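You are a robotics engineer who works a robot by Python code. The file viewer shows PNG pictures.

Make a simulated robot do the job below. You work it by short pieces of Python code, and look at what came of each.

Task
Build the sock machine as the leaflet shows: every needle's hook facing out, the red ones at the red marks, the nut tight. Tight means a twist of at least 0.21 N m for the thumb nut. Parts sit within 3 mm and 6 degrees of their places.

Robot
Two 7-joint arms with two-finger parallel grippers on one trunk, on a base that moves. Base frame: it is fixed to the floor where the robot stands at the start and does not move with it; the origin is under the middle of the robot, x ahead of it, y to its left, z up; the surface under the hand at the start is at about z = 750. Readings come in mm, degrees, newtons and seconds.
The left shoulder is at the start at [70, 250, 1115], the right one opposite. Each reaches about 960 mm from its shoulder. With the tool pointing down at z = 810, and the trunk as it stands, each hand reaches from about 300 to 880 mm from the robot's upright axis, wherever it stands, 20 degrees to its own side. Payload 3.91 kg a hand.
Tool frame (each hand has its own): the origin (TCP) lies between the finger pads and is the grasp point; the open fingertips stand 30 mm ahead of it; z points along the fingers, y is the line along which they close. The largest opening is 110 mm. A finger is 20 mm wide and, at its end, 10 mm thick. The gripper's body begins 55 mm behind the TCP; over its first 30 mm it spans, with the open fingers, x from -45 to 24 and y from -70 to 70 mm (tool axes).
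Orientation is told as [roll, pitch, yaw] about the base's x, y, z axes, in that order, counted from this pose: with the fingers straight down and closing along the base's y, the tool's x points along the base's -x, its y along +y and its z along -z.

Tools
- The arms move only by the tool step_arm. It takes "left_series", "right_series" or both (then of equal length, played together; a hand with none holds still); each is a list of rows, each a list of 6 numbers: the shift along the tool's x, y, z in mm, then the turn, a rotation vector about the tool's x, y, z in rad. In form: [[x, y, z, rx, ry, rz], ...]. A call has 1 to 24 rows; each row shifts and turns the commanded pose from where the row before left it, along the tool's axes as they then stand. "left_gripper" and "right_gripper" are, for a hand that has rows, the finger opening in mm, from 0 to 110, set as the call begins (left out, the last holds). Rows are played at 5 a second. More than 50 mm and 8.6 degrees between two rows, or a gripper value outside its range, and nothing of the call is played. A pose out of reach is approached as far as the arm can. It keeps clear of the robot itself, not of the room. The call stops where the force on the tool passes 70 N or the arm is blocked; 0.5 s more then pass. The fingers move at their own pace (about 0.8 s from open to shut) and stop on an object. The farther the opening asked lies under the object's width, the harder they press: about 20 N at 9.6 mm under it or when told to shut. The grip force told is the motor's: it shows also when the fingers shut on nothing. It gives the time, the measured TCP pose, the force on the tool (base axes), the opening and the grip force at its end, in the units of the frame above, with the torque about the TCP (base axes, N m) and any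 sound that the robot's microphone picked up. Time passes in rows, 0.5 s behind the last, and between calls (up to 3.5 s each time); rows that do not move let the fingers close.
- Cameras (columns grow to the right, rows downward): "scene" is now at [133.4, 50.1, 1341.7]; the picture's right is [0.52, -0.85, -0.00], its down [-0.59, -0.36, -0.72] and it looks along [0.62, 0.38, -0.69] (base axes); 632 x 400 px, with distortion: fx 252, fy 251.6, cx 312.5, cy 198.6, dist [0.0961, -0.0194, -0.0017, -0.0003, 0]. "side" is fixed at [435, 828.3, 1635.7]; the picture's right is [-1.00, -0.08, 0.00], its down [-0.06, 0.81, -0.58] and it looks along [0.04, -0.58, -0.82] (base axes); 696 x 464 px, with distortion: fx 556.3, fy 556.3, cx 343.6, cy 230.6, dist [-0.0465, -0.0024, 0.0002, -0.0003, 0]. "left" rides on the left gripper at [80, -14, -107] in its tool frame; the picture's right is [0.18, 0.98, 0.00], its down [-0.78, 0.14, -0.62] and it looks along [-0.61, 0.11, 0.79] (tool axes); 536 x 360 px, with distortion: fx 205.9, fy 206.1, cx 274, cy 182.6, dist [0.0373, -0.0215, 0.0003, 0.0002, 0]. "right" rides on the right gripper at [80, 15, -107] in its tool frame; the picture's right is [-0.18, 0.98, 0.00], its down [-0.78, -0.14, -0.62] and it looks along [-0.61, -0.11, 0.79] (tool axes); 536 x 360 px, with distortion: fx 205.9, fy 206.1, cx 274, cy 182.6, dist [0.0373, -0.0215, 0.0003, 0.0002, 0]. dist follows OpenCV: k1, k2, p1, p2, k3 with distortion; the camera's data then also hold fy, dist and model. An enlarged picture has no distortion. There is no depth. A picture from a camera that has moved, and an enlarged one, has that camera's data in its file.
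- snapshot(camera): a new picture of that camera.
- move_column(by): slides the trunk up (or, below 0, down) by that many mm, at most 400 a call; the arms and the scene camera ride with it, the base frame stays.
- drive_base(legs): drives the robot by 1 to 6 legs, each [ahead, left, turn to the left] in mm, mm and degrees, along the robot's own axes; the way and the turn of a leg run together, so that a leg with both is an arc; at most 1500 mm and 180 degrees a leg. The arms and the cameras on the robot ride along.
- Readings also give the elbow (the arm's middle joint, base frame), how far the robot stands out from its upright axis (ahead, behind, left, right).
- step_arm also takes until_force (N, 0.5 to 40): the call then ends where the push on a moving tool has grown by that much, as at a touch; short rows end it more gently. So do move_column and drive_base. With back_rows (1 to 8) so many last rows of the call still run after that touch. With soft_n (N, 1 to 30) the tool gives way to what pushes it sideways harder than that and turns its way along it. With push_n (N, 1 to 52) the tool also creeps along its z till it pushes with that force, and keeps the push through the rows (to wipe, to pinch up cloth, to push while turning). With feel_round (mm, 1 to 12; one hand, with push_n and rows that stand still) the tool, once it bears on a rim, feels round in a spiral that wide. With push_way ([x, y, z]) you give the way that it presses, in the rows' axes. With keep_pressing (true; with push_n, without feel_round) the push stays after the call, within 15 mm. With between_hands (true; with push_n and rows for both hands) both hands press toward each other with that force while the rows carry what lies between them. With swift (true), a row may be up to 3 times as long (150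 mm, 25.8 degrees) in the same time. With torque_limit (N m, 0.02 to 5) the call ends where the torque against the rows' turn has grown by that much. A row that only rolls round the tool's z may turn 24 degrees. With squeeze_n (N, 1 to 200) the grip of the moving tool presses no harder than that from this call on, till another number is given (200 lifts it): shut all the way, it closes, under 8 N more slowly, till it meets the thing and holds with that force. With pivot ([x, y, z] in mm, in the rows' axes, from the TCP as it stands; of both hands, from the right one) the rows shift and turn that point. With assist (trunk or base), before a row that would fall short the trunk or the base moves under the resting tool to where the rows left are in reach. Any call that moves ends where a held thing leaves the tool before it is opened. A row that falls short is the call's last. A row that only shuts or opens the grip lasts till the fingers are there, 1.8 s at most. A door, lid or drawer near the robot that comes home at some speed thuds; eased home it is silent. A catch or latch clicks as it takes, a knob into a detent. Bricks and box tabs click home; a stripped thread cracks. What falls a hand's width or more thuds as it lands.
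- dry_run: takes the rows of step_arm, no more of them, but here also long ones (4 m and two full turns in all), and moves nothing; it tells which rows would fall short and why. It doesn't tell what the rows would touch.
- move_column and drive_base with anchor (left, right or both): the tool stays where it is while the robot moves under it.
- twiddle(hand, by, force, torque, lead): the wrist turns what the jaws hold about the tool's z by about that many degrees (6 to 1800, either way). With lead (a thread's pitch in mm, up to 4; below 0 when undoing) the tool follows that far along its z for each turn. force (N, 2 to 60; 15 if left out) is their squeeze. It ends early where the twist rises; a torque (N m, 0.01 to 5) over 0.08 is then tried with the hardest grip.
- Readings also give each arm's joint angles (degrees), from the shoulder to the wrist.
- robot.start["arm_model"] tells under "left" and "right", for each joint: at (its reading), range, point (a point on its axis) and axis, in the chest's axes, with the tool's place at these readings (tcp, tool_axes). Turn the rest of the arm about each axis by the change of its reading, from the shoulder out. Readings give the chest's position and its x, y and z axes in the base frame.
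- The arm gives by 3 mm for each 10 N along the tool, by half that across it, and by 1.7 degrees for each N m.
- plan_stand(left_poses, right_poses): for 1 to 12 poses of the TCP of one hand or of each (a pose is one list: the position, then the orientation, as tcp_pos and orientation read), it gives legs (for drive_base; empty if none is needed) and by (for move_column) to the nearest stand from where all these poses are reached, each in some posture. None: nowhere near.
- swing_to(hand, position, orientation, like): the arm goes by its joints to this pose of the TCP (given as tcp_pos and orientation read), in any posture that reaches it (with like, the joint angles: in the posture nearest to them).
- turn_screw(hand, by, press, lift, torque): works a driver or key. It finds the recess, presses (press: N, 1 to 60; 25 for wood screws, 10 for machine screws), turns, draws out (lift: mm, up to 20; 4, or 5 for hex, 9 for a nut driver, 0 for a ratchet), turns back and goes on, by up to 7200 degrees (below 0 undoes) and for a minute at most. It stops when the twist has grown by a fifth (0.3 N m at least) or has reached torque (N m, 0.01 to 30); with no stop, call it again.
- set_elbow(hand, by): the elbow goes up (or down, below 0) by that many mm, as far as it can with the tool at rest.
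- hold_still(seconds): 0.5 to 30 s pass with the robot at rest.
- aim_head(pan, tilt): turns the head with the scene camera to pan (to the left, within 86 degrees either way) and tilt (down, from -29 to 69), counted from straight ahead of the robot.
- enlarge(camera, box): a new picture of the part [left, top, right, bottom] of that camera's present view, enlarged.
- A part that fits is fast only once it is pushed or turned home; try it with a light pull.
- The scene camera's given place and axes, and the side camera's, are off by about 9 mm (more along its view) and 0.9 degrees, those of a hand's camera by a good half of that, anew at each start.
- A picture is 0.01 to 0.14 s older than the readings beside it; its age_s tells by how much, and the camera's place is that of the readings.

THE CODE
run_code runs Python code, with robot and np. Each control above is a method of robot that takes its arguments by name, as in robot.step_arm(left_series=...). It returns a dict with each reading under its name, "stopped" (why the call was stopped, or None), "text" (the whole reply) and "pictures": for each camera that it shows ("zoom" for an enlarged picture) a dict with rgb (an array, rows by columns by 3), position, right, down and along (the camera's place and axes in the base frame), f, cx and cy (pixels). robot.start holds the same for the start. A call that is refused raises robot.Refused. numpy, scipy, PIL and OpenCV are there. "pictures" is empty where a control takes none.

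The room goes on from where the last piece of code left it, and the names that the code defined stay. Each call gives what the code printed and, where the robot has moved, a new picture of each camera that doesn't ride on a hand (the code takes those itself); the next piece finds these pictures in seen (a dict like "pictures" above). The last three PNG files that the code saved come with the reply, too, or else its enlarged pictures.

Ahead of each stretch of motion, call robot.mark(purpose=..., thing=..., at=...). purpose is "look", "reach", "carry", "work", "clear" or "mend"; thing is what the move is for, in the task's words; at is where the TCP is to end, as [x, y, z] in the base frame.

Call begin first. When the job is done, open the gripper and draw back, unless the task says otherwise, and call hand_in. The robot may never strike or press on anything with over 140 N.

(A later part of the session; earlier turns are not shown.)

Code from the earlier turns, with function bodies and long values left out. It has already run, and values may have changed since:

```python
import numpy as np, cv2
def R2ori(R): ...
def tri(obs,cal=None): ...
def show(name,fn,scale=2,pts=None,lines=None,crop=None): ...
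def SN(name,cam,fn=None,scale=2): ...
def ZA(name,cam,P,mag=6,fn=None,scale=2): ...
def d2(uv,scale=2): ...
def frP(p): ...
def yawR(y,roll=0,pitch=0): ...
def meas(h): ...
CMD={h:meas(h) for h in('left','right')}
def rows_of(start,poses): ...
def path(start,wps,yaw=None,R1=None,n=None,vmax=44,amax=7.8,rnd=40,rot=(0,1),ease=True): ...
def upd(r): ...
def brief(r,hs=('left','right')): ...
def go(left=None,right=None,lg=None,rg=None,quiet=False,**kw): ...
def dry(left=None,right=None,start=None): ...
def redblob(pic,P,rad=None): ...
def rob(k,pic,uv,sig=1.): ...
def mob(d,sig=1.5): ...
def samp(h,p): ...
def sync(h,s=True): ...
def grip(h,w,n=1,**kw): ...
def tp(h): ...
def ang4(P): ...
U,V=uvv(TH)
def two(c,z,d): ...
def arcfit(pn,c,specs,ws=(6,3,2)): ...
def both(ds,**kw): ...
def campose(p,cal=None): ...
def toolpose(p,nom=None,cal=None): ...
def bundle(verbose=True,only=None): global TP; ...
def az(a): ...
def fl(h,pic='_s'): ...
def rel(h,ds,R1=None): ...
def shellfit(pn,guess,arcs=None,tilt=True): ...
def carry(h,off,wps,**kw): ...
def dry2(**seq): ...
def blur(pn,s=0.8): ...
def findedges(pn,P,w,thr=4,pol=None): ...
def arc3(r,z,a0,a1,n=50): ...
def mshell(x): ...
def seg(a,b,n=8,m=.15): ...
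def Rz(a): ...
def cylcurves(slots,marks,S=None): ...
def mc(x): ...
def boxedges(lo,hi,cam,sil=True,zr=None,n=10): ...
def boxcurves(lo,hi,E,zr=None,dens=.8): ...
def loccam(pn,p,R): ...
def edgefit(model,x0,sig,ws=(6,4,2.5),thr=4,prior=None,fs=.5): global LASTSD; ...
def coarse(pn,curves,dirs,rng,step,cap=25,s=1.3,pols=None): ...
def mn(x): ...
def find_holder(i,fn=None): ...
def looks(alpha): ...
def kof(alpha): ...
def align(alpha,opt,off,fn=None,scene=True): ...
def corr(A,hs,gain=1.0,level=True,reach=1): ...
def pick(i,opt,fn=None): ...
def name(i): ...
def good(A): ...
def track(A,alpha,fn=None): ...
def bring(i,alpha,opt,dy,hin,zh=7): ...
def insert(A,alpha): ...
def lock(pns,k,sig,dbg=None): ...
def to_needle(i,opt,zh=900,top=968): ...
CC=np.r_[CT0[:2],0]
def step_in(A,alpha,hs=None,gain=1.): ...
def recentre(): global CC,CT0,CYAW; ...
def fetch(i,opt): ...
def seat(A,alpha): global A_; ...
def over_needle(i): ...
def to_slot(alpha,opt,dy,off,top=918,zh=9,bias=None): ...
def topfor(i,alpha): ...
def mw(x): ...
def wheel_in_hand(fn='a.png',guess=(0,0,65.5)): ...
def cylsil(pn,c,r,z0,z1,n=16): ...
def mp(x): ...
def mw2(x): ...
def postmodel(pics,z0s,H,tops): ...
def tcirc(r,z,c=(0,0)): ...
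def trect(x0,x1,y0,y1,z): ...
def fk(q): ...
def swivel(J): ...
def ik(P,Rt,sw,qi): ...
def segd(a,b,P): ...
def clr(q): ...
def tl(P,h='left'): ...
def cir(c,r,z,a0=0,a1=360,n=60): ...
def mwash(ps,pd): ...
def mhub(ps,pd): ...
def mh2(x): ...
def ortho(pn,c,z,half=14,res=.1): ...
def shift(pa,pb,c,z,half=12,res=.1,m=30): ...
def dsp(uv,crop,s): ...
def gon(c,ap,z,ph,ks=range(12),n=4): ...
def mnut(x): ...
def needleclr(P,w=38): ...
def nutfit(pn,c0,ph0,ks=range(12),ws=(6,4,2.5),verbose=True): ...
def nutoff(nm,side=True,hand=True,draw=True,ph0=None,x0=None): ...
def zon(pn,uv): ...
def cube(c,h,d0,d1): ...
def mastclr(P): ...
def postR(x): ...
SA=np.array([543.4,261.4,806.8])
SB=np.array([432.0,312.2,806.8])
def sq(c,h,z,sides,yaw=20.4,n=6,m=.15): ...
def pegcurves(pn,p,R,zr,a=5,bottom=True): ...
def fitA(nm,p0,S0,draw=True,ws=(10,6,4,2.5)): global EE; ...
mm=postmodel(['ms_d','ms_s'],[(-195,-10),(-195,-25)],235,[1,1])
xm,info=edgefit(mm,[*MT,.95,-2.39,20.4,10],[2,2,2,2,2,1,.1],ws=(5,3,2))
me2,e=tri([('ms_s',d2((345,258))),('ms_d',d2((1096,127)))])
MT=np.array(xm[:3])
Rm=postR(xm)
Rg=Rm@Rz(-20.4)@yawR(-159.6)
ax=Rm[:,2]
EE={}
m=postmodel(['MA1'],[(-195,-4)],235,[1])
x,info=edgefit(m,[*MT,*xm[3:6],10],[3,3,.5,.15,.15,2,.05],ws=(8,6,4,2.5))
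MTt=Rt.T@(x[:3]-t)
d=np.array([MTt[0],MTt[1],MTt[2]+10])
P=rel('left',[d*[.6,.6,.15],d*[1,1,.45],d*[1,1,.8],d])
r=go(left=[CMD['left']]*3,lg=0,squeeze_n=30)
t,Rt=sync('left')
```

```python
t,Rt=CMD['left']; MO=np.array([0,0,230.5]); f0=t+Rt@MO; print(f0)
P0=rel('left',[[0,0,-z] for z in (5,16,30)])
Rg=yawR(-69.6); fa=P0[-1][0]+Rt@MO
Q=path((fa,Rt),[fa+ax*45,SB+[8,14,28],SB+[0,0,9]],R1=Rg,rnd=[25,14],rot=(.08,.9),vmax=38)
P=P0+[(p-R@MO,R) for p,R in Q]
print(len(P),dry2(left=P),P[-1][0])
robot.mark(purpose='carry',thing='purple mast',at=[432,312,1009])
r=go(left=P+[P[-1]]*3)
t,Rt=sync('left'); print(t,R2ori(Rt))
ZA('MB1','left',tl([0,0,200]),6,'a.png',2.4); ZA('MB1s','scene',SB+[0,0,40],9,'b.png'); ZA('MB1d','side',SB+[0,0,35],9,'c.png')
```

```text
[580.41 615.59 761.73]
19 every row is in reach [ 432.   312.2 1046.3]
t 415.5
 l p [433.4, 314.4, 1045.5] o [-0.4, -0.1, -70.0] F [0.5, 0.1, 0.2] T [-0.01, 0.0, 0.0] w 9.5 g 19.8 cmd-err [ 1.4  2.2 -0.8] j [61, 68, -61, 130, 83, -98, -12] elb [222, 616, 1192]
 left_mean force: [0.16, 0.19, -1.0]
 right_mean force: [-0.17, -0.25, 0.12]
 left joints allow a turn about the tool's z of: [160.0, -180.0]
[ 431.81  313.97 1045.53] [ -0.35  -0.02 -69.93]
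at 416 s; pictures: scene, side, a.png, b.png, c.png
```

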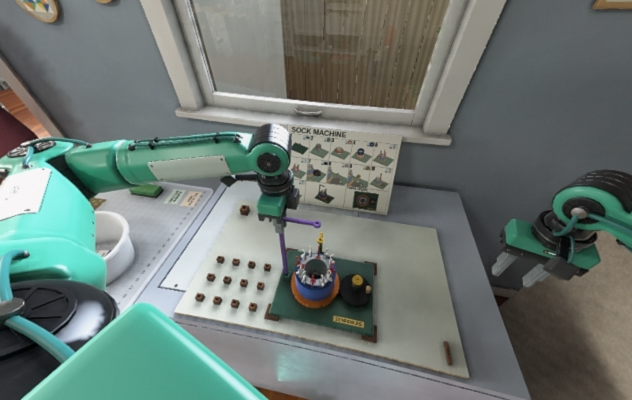

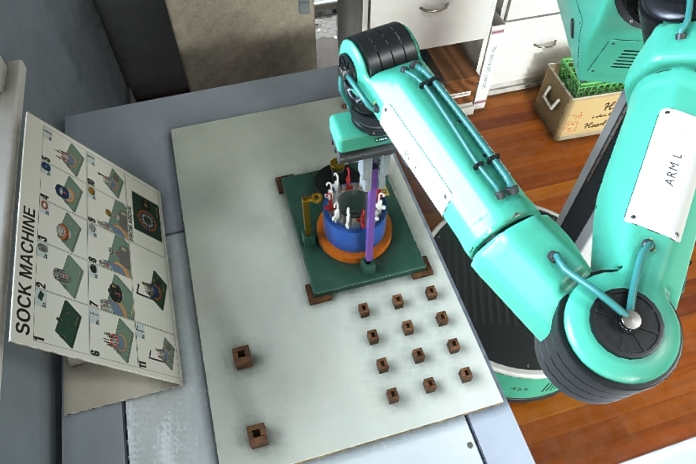

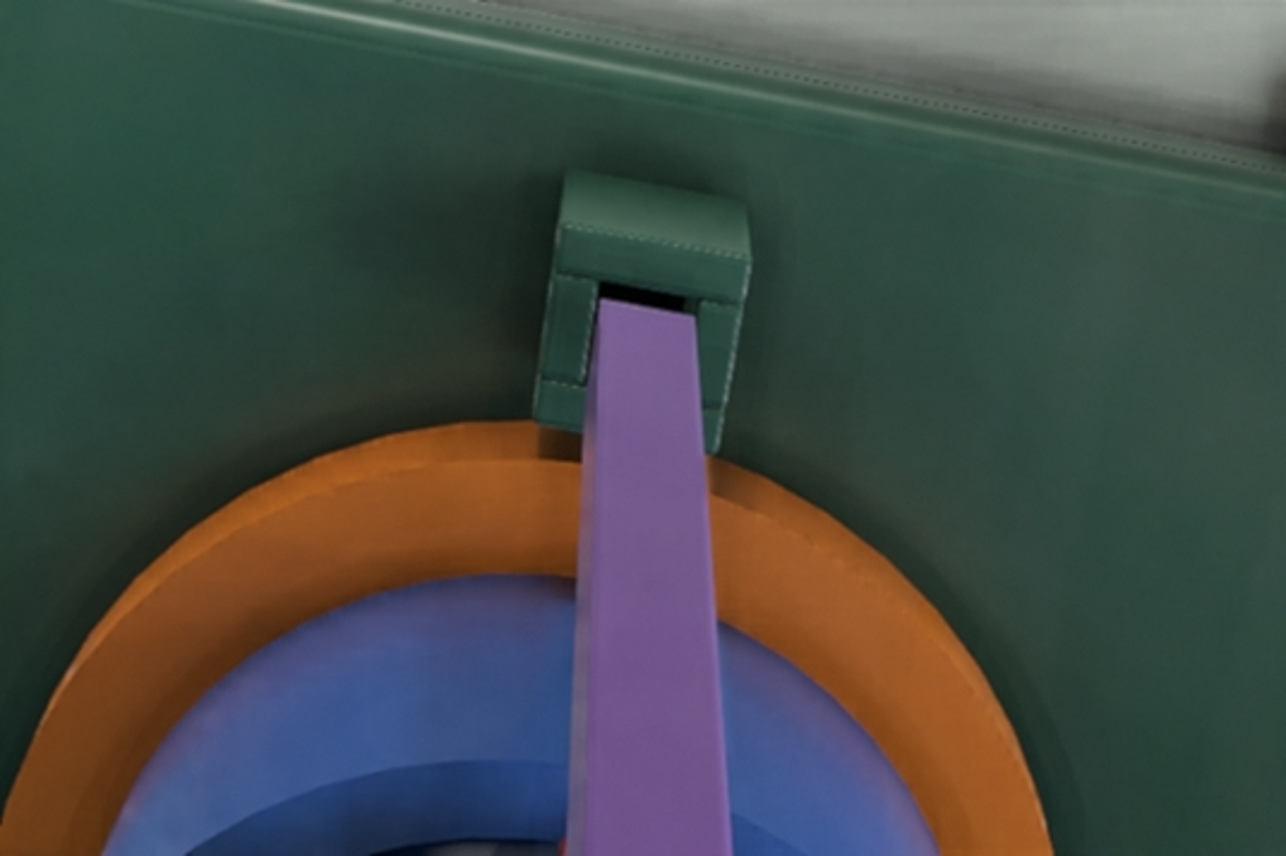

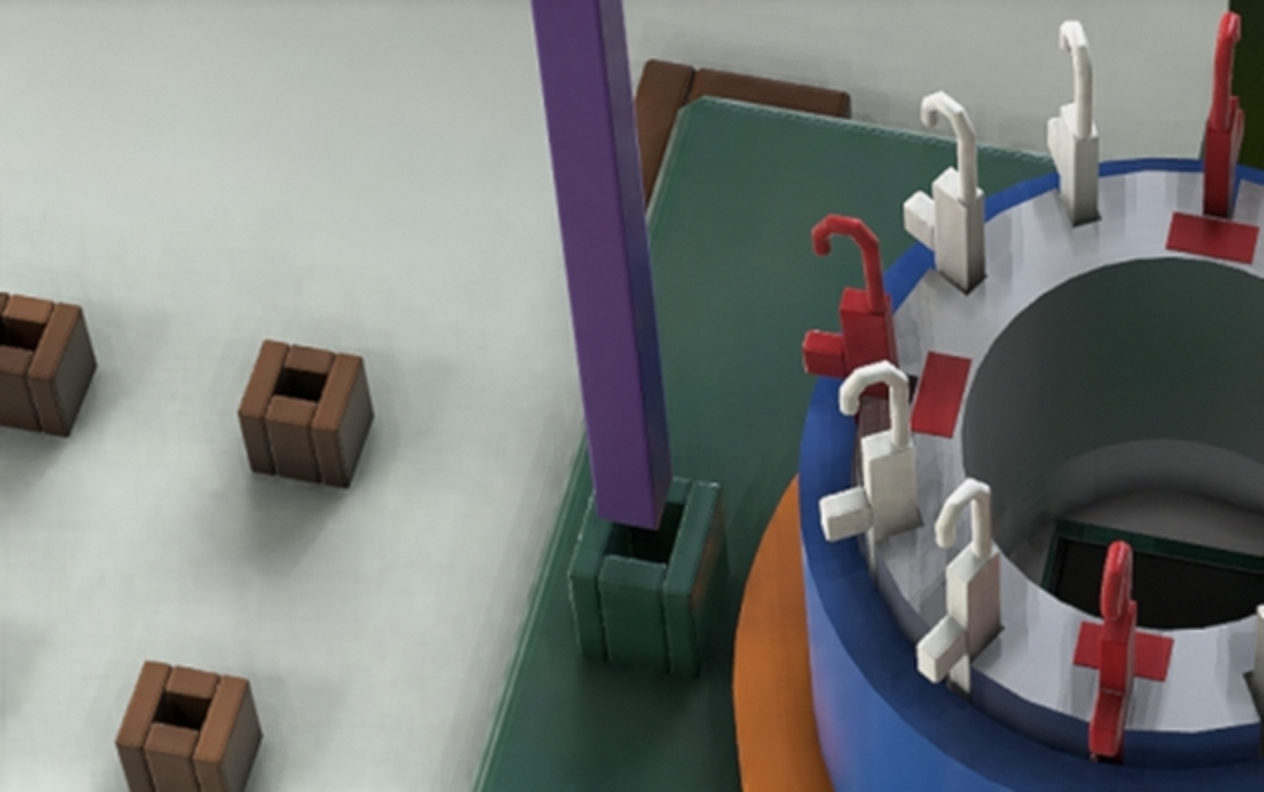

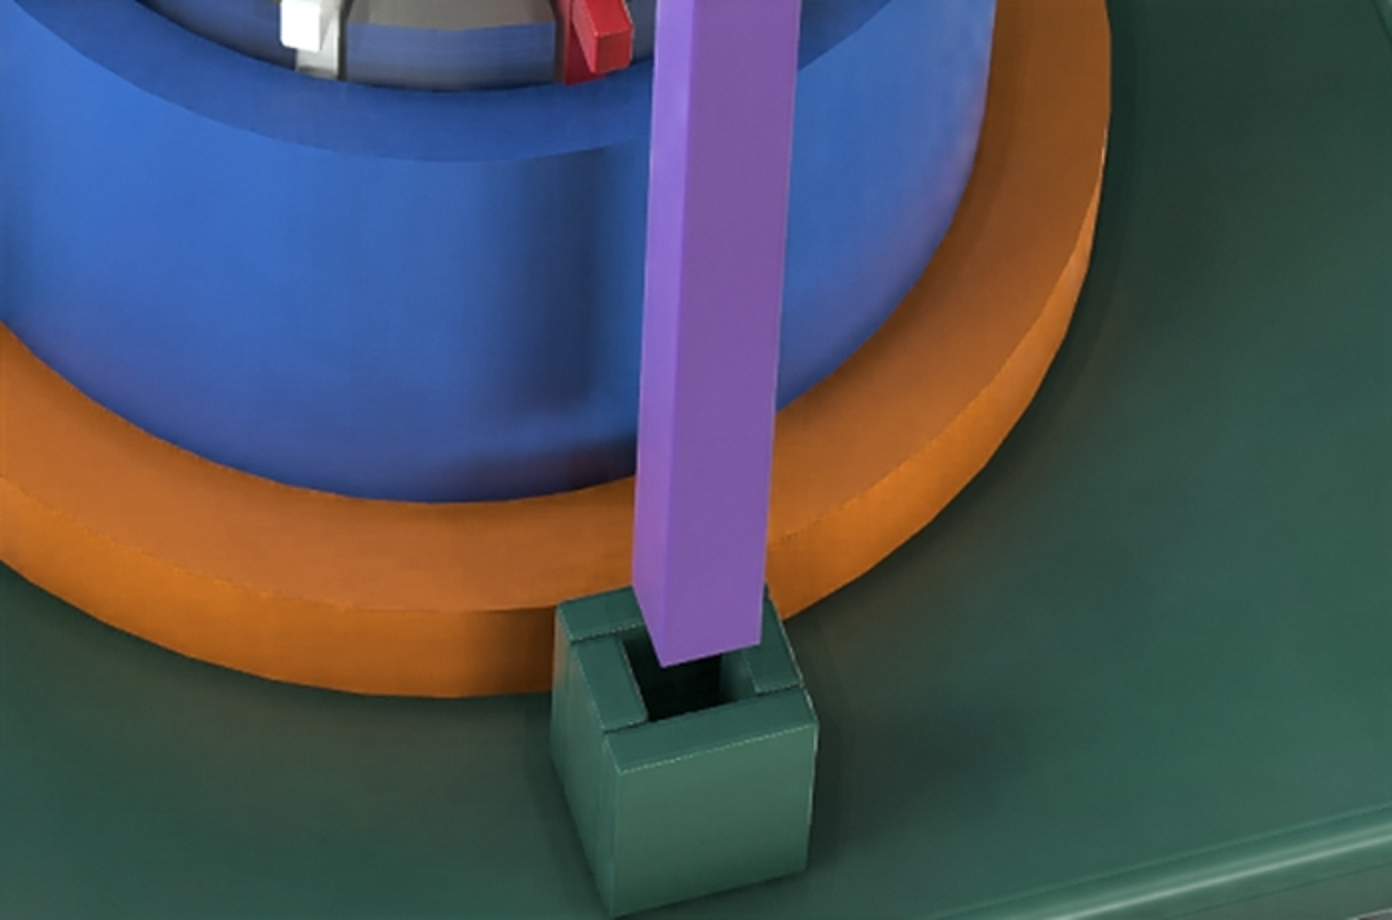

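```python
def fitB(nm,p0,S0,draw=True,ws=(10,6,4,2.5),tilt=(0,0),sfix=False):
    global EE; EE={}
    def m(x):
        p=np.array(x[:3]); R=postR(x); S=np.array(x[6:9]); hi,ho=x[9],x[10]; dh=np.array(x[11:14]); ds=np.array([x[14],x[15],0]); out=[]
        out+=[(nm+'d',c) for c in pegcurves(nm+'d',p,R,(3,90))]
        out+=[(nm+'d',c) for c in sq(S,ho,S[2],['+u','-u','+v'])+sq(S,ho,S[2]-28,['+v'])+sq(S,hi,S[2],['+v'])]
        out+=[(nm+'s',c+ds) for c in pegcurves(nm+'s',p,R,(3,120))]
        out+=[(nm+'s',c+ds) for c in sq(S,ho,S[2],['+v','-v','-u'])+sq(S,hi,S[2],['-u'])]
        out+=[(nm,c+dh) for c in pegcurves(nm,p,R,(3,110))]
        out+=[(nm,c+dh) for c in sq(S,ho,S[2],['+u','+v','-u'])]
        return out
    sS=[.01]*5 if sfix else [2,2,.5,.3,.3]
    x,info=edgefit(m,[*p0,*tilt,20.4,*S0,0,0,0,0,0],[4,4,4,1.5,1.5,1.5,*sS,3,3,1.5,.5,.5],ws=ws,thr=2.5)
    print('foot',x[:3],'tilt/yaw',x[3:6],'socket',x[6:11],'dh',x[11:]); print(LASTSD); print(info)
    d=x[6:9]-x[:3]; print('socket-foot u,v,z',round(d@U,2),round(d@V,2),round(d[2],2))
    if draw:
        for sfx,fn,s in (('','a.png',2.4),('d','b.png',2),('s','c.png',2)): show(nm+sfx,fn,s,lines=[c for p,c in m(x) if p==nm+sfx])
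    return x
c1,e=tri([('MB1d',d2((761,641))),('MB1s',d2((599,518)))]); p0=c1+5*U-5*V; print(p0,e,t+Rt@MO)
xb=fitB('MB1',p0,[*SB,5.45,10.3],tilt=(-.3,0))
```

```text
[431.31 313.26 817.09] [0.33, 0.33] [430.52 313.43 815.03]
foot [431.1  313.53 816.82] tilt/yaw [-0.24  0.34 20.06] socket [431.51 312.75 806.97   5.67  10.21] dh [-0.55 -0.81  0.57  0.32  0.02]
[0.05 0.23 0.36 0.1  0.05 0.29 0.06 0.21 0.34 0.12 0.05 0.15 0.31 1.26 0.16 0.34]
[(7, 0.1), (7, 0.1), (14, 0.1), (14, 0.1), (14, 0.2), (6, 0.2), (6, 0.1), (6, 0.2), (6, 0.2), (6, 0.5), (7, 0.6), (7, 0.1), (14, 0.5), (14, 1.2), (14, 0.2), (6, 0.2), (6, 0.2), (6, 0.3), (6, 0.4), (7, 0.2), (7, 0.7), (14, 0.2), (14, 0.2), (14, 0.1), (6, 1.0), (6, 1.3), (6, 1.4)]
socket-foot u,v,z 0.11 -0.88 -9.85
at 416 s; pictures: a.png, b.png, c.png
```

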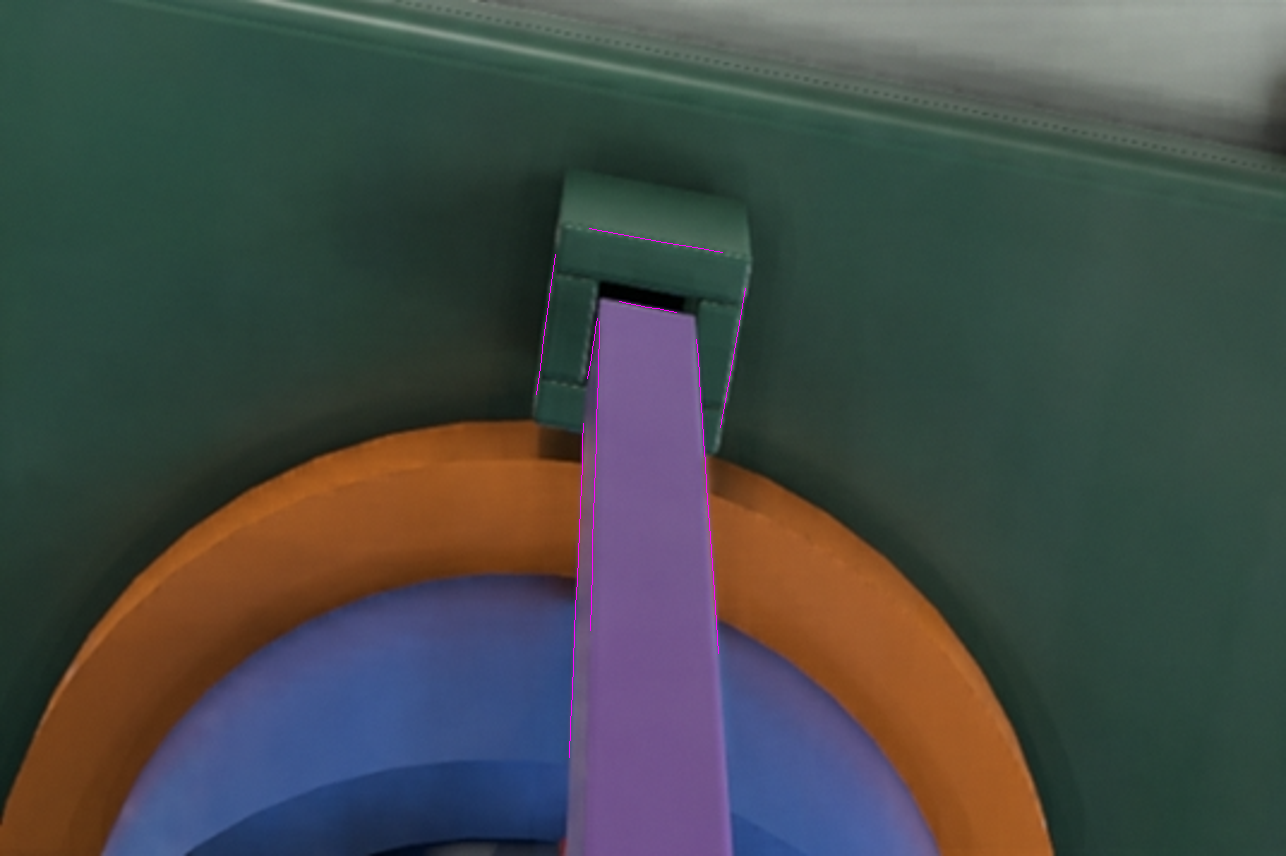

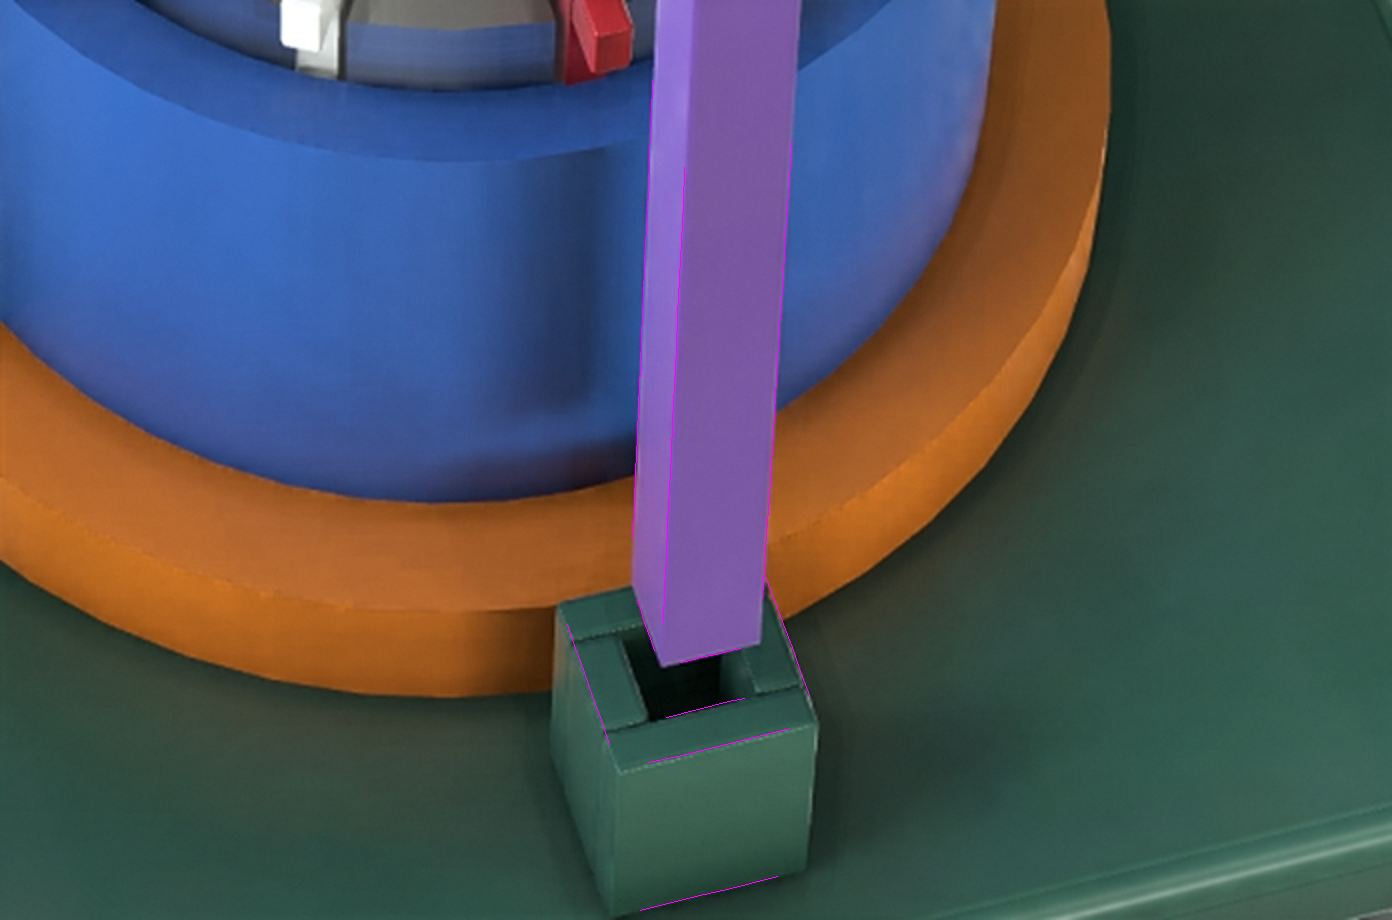

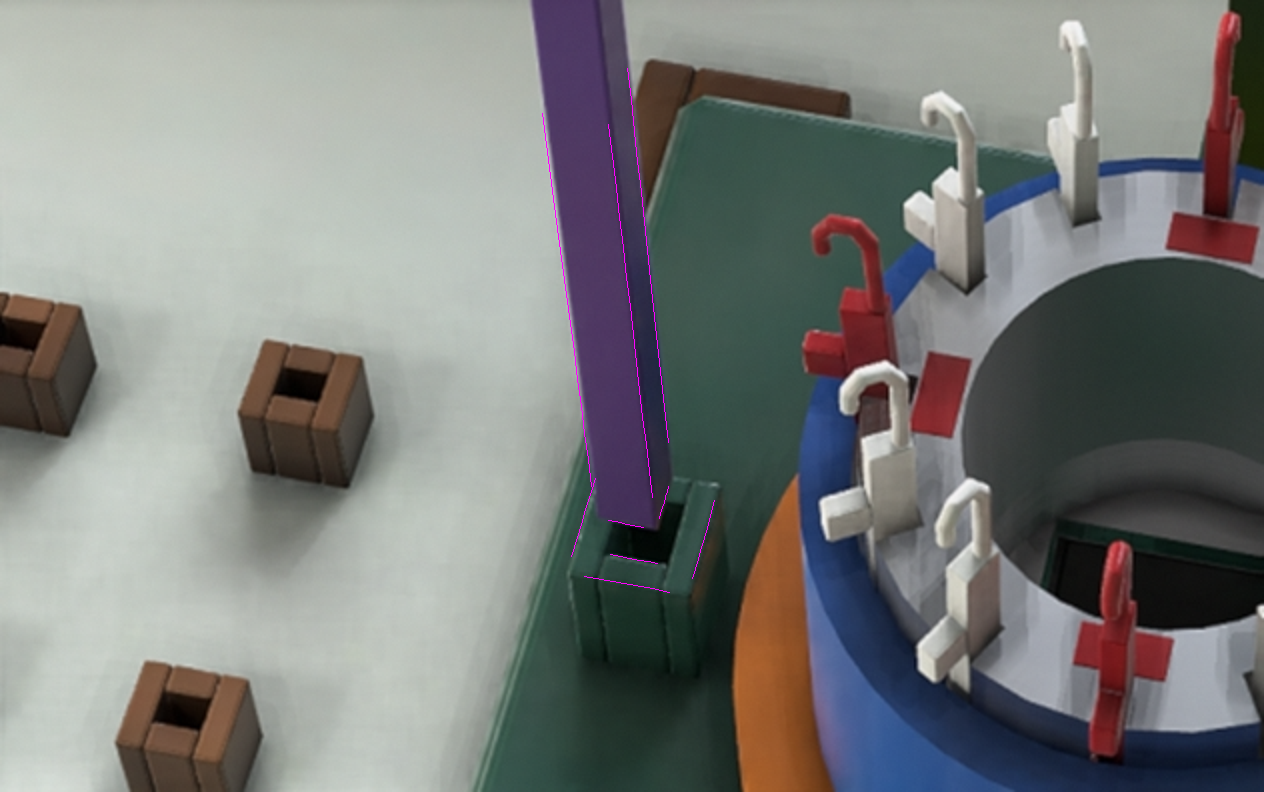

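```python
t,Rt=CMD['left']; d=.1*U-.75*V+[0,0,-7.8]; R2=Rz(.3)@Rt
r=go(left=[(t+d*[1,1,.6],R2),(t+d,R2),(t+d,R2),(t+d,R2)])
t,Rt=sync('left')
ZA('MB2','left',tl([0,0,200]),6); ZA('MB2s','scene',SB+[0,0,40],9); ZA('MB2d','side',SB+[0,0,35],9)
S=xb[6:11].copy(); xb=fitB('MB2',xb[:3]+d,S,tilt=xb[3:5],sfix=True,ws=(14,10,6,4,2.5))
```

```text
t 416.4
 l p [434.2, 312.3, 1038.1] o [0.1, 0.1, -69.5] F [0.3, -0.2, -0.1] T [0.02, 0.0, -0.03] w 9.5 g 20.1 cmd-err [ 2.04 -1.01  0.37] j [60, 68, -62, 130, 81, -97, -11] elb [219, 613, 1188]
 left_mean force: [0.14, 0.26, -0.86]
 right_mean force: [0.08, 0.19, 0.12]
 left joints allow a turn about the tool's z of: [160.0, -180.0]
foot [432.76 313.51 808.43] tilt/yaw [-0.05 -0.04 20.54] socket [431.51 312.75 806.97   5.67  10.21] dh [-0.62 -0.49  0.66  0.38 -0.06]
[0.05 0.1  0.18 0.1  0.05 0.31 0.01 0.01 0.01 0.01 0.01 0.15 0.25 1.27 0.09 0.12]
[(7, 0.1), (7, 0.0), (14, 0.2), (14, 0.1), (13, 0.4), (6, 0.2), (5, 0.1), (6, 0.1), (6, 0.2), (6, 0.5), (7, 0.3), (7, 0.1), (14, 0.6), (13, 1.1), (13, 0.2), (6, 0.5), (6, 0.6), (6, 0.5), (6, 0.2), (7, 0.2), (7, 0.2), (14, 0.1), (12, 0.1), (13, 0.1), (6, 1.1), (6, 0.5), (6, 1.7)]
socket-foot u,v,z -1.44 -0.29 -1.46
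at 416 s; pictures: scene, side, a.png, b.png, c.png
```

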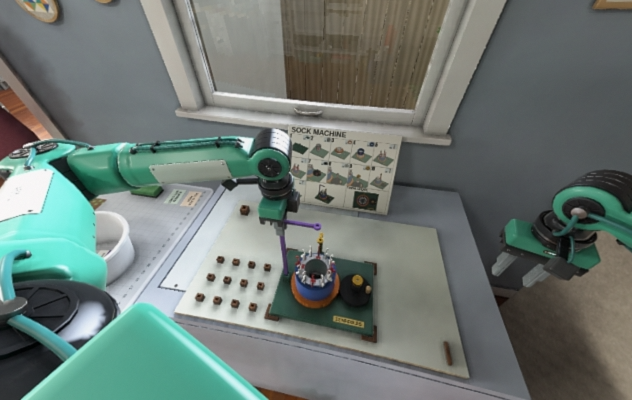

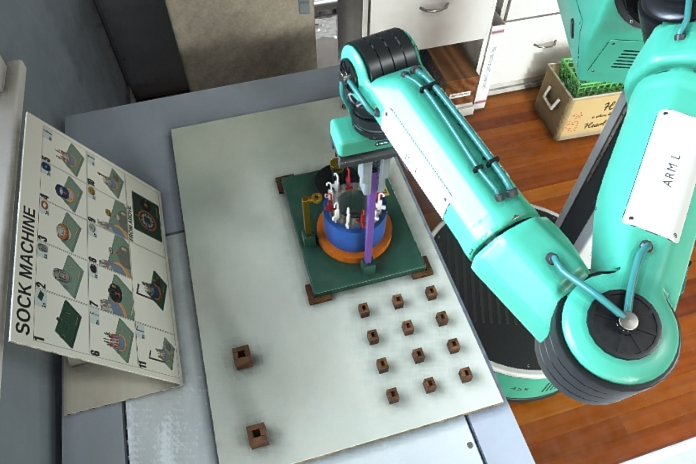

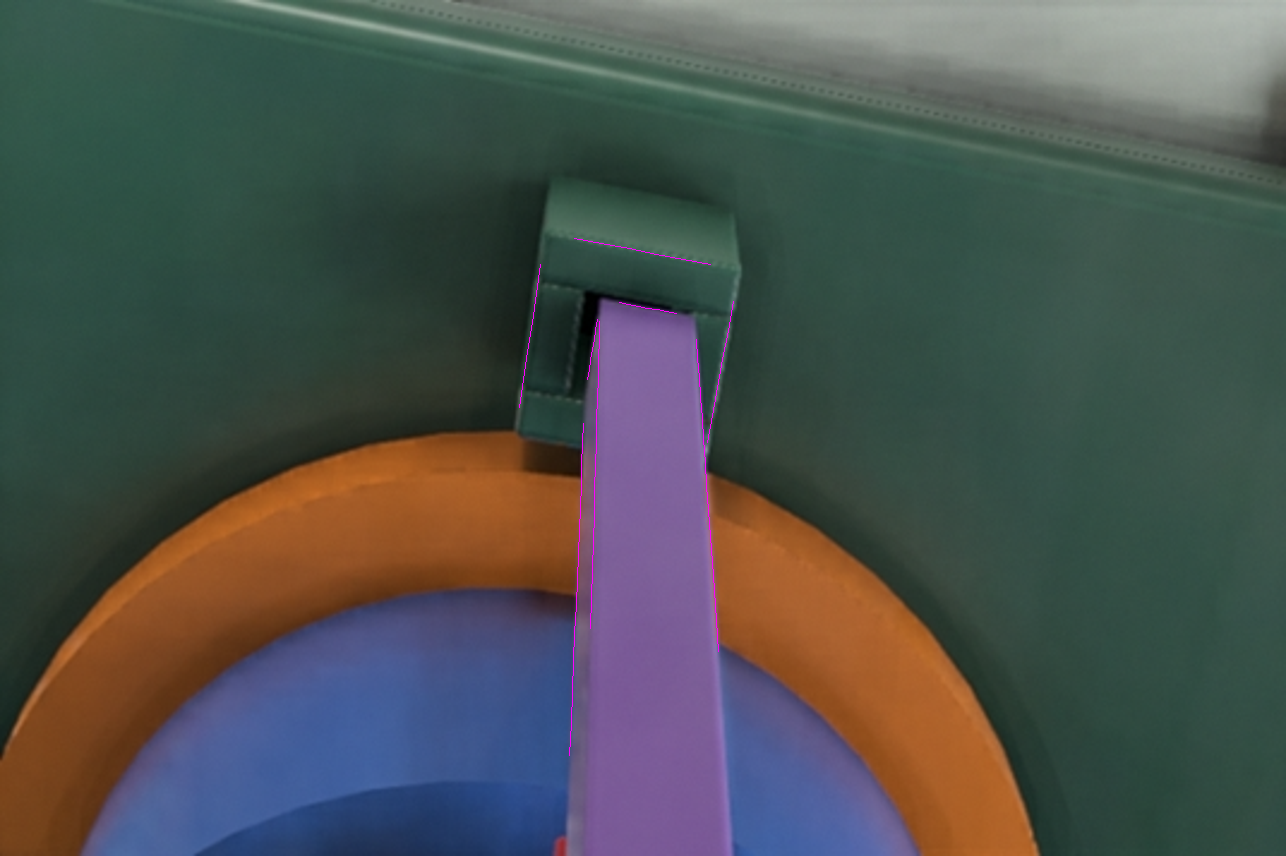

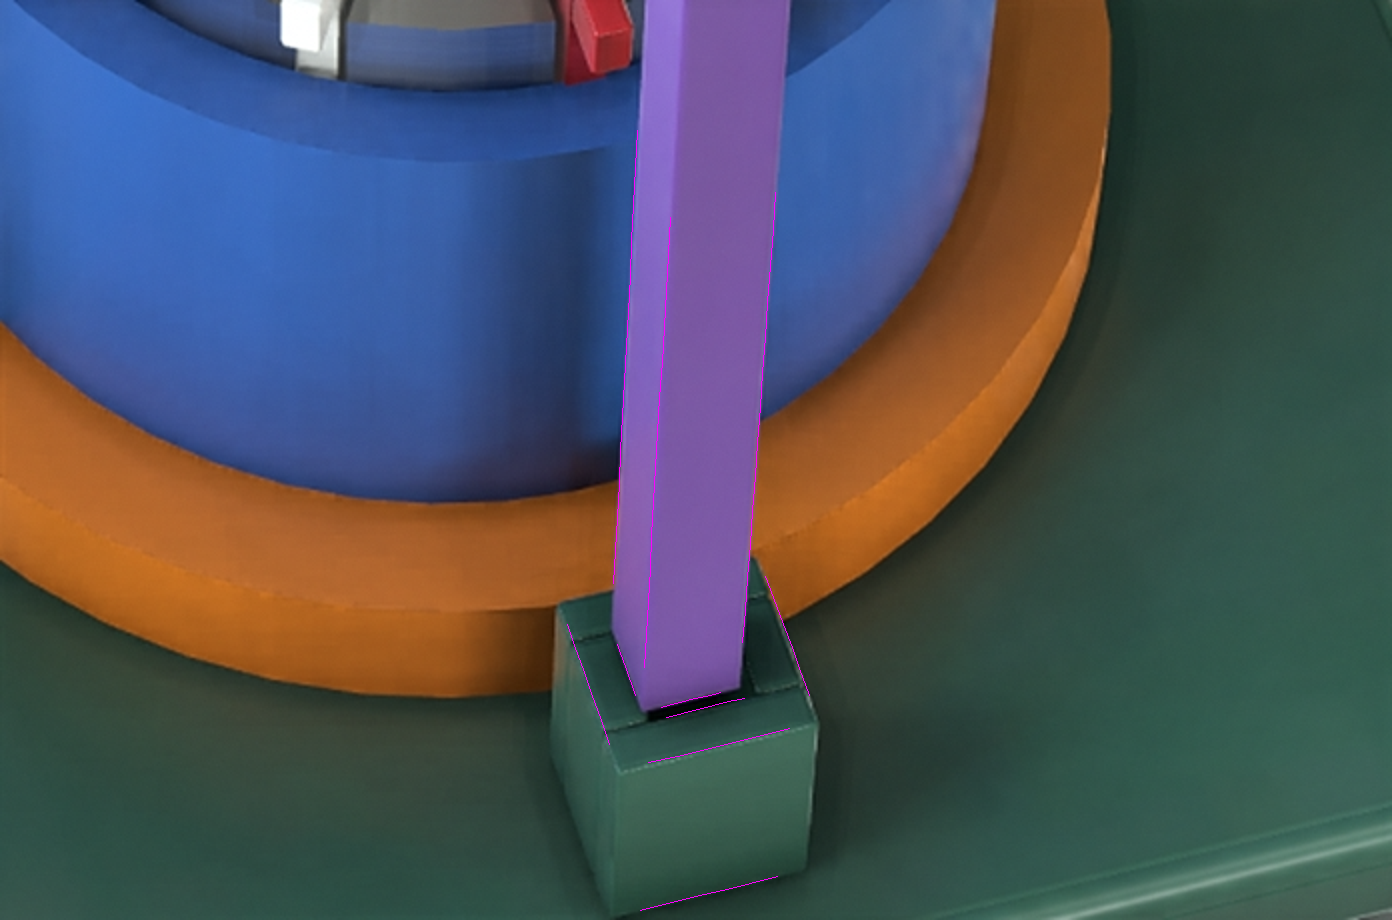

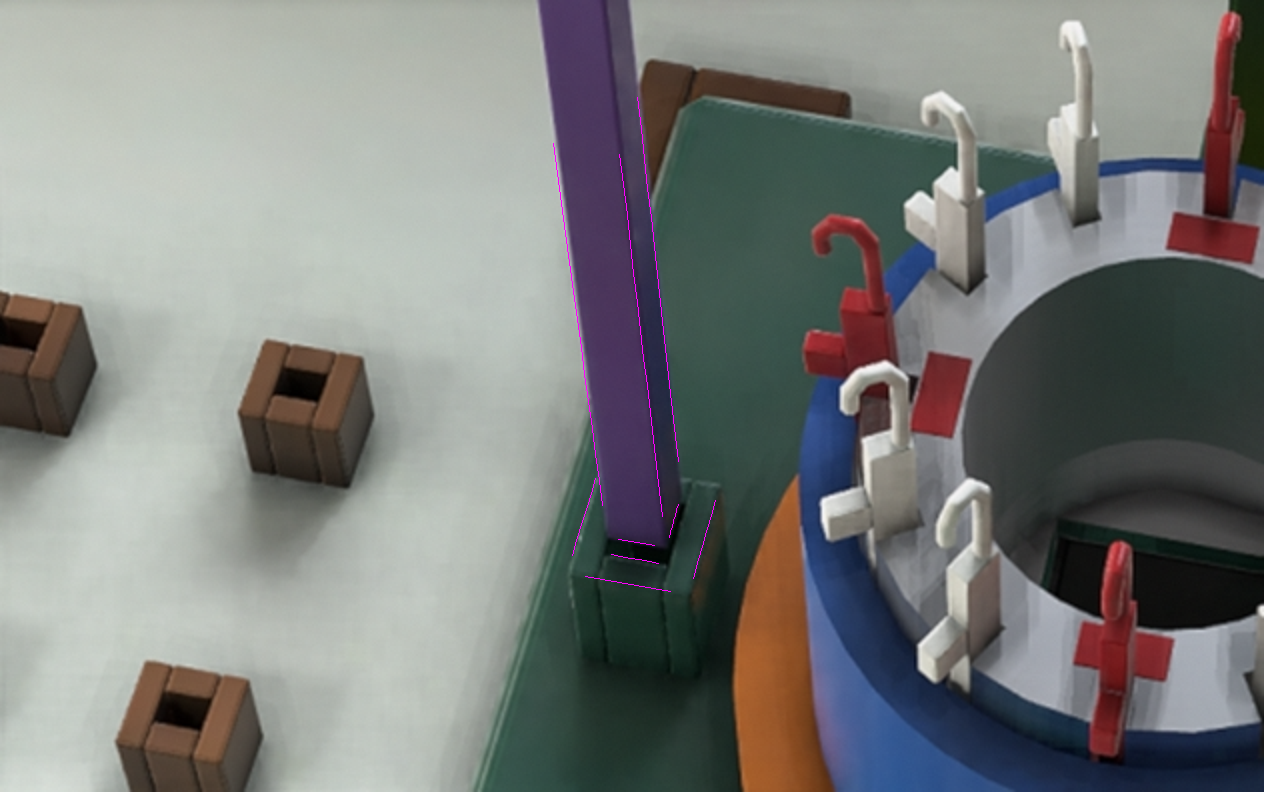

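```python
t,Rt=CMD['left']; d=-1.42*U-.2*V
P=[(t+d+[0,0,-z],Rt) for z in (.1,.2,.7,1.4,2.2,3,4,6,10,15,20,25,27.5,29,30,31,32,33,34)]
r=go(left=P,until_force=6)
t,Rt=sync('left')
ZA('MB3','left',tl([0,0,180]),6); ZA('MB3s','scene',SB+[0,0,40],9); ZA('MB3d','side',SB+[0,0,35],9)
show('MB3','a.png',2.4); show('MB3d','b.png'); show('MB3s','c.png')
```

```text
t 420.3 STOP stopped in row 17 (left hand): the force on the tool changed by as much as was asked; the commanded pose now lies on the row's line, as far along as the tool got
 l p [432.2, 312.3, 1009.1] o [0.1, 0.1, -69.4] F [-0.3, -0.2, -0.2] T [-0.01, 0.0, 0.01] w 9.5 g 20.2 cmd-err [ 1.58 -0.36  5.17] j [57, 68, -63, 129, 78, -94, -12] elb [212, 613, 1178]
 left joints allow a turn about the tool's z of: [160.0, -180.0]
 stopped in row 17 (left hand): the force on the tool changed by as much as was asked; the commanded pose now lies on the row's line, as far along as the tool got
at 420 s; pictures: scene, side, a.png, b.png, c.png
```

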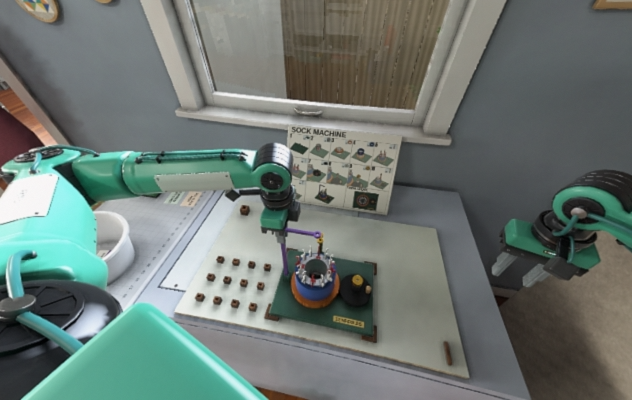

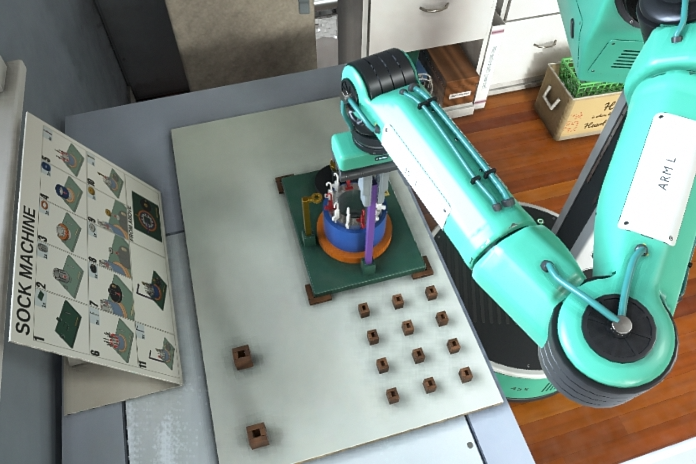

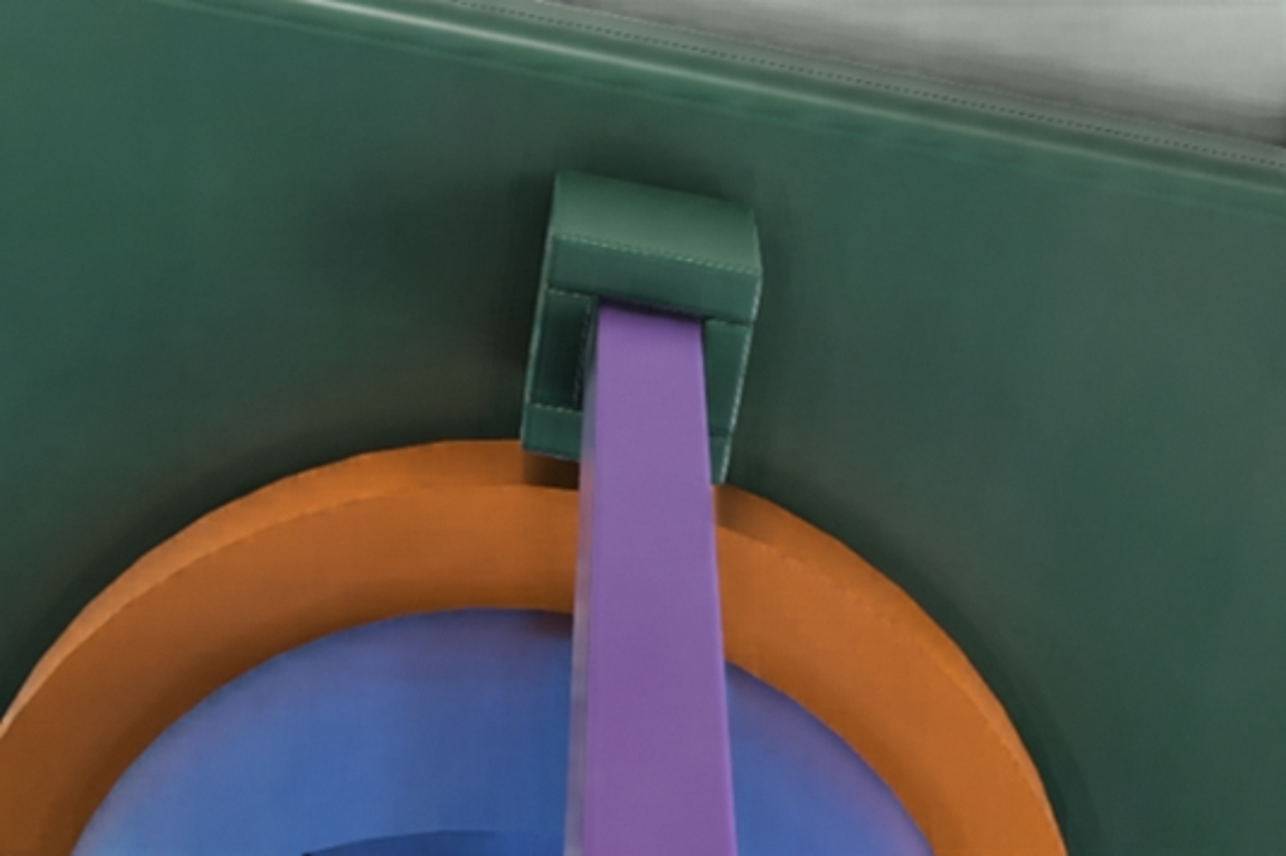

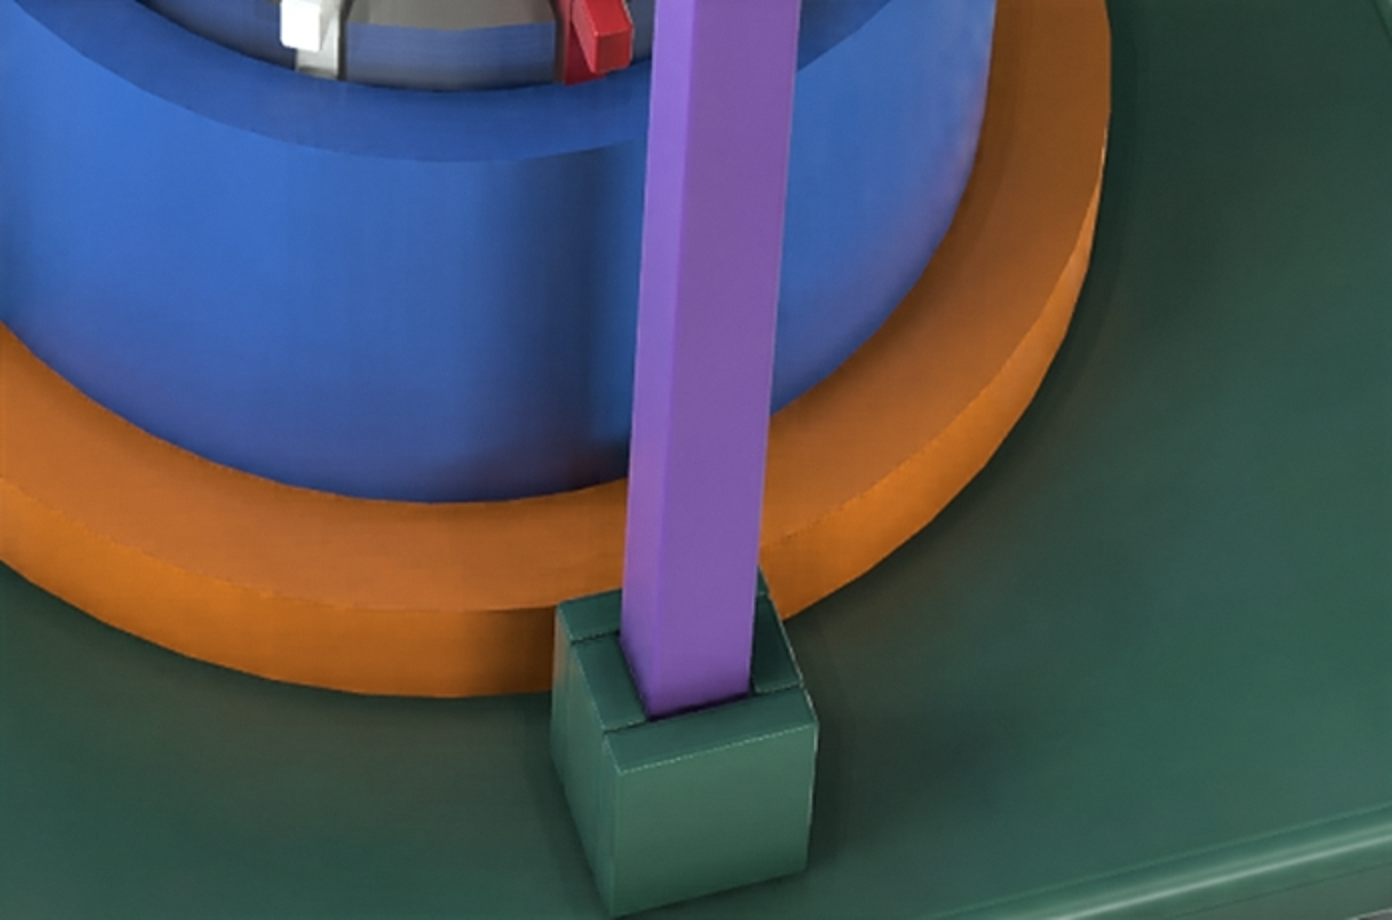

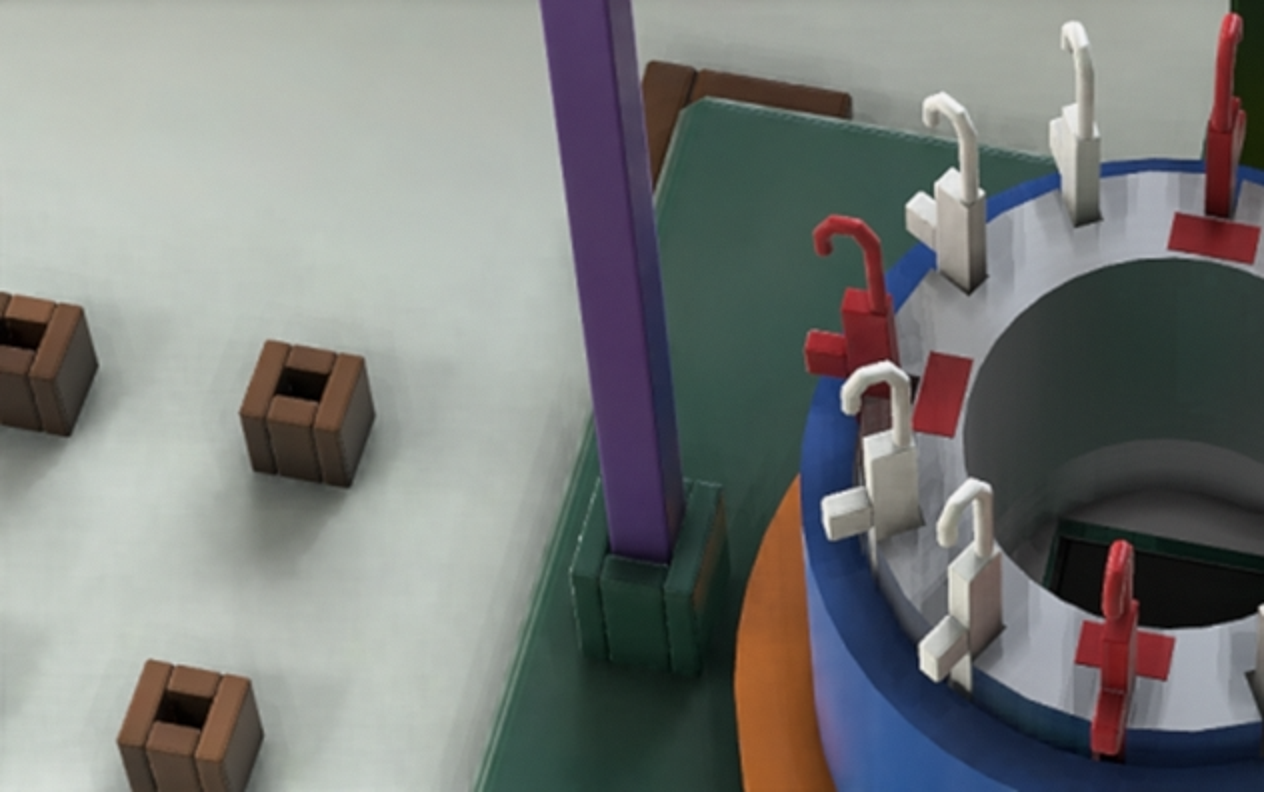

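```python
t,Rt=CMD['left']
P=[CMD['left']]*2+path(CMD['left'],[t+[0,0,80],[420,490,1100]],rnd=28,vmax=40)
print(len(P),dry2(left=P),[np.round(p[0]).tolist() for p in P])
robot.mark(purpose='clear',thing='purple mast',at=[420,490,1100])
r=go(left=P+[P[-1]],lg=50)
r=robot.hold_still(seconds=1.0); upd(r); print(r['text'])
ZA('END_s','scene',[465,225,880],3.2,'a.png'); ZA('END_d','side',[465,235,880],3,'b.png'); SN('END_l','left','c.png')
```

```text
10 every row is in reach [[431.0, 311.0, 1009.0], [431.0, 311.0, 1009.0], [431.0, 311.0, 1028.0], [431.0, 312.0, 1065.0], [430.0, 334.0, 1090.0], [428.0, 371.0, 1093.0], [425.0, 408.0, 1095.0], [423.0, 446.0, 1097.0], [421.0, 477.0, 1099.0], [420.0, 490.0, 1100.0]]
t 423.2
 l p [421.5, 491.4, 1099.0] o [0.0, 0.0, -69.5] F [-1.0, -0.2, -0.2] T [-0.02, -0.02, -0.02] w 49.6 g 0.1 cmd-err [ 1.5  1.4 -1. ] j [59, 91, -55, 120, 92, -93, -41] elb [82, 650, 1267]
 left joints allow a turn about the tool's z of: [130.0, -210.0]
time: 424.2
left_tcp_pos: [421.4, 491.4, 1099.0]
left_orientation: [0.0, 0.1, -69.4]
left_wrist_force: [0.7, -0.4, 0.1]
left_mean force: [0.22, -0.06, 0.07]
left_wrist_torque: [-0.01, -0.01, -0.02]
left_gripper_width: 49.6
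left_grasp_force: 0.2
left_joint angles: [58.8, 91.1, -54.7, 119.6, 92.4, -93.2, -40.7]
left_elbow: [81.6, 650.5, 1266.9]
right_tcp_pos: [587.3, -150.9, 1031.1]
right_orientation: [-0.2, 0.1, 5.1]
right_wrist_force: [-0.7, 0.2, 0.5]
right_mean force: [-0.18, -0.14, 0.22]
right_wrist_torque: [0.0, -0.01, -0.03]
right_gripper_width: 40.3
right_grasp_force: 0.1
right_joint angles: [86.4, 36.7, -91.1, 100.2, -93.5, 87.4, -121.5]
right_elbow: [401.9, -472.2, 1242.1]
trunk travel left (down, up): [-698.0, 242.0]
robot x, y, heading: [-1.5, -1.9, -0.1]
stands out: [640.0, 290.0, 722.0, 542.0]
chest position: [3.0, 0.6, 1261.7]
chest axes: [[1.0, 0.0, -0.0032], [0.0, 1.0, -0.0011], [0.0032, 0.0011, 1.0]]
head pan, tilt: [31.2, 43.3]
at 424 s; pictures: scene, side, a.png, b.png, c.png
```

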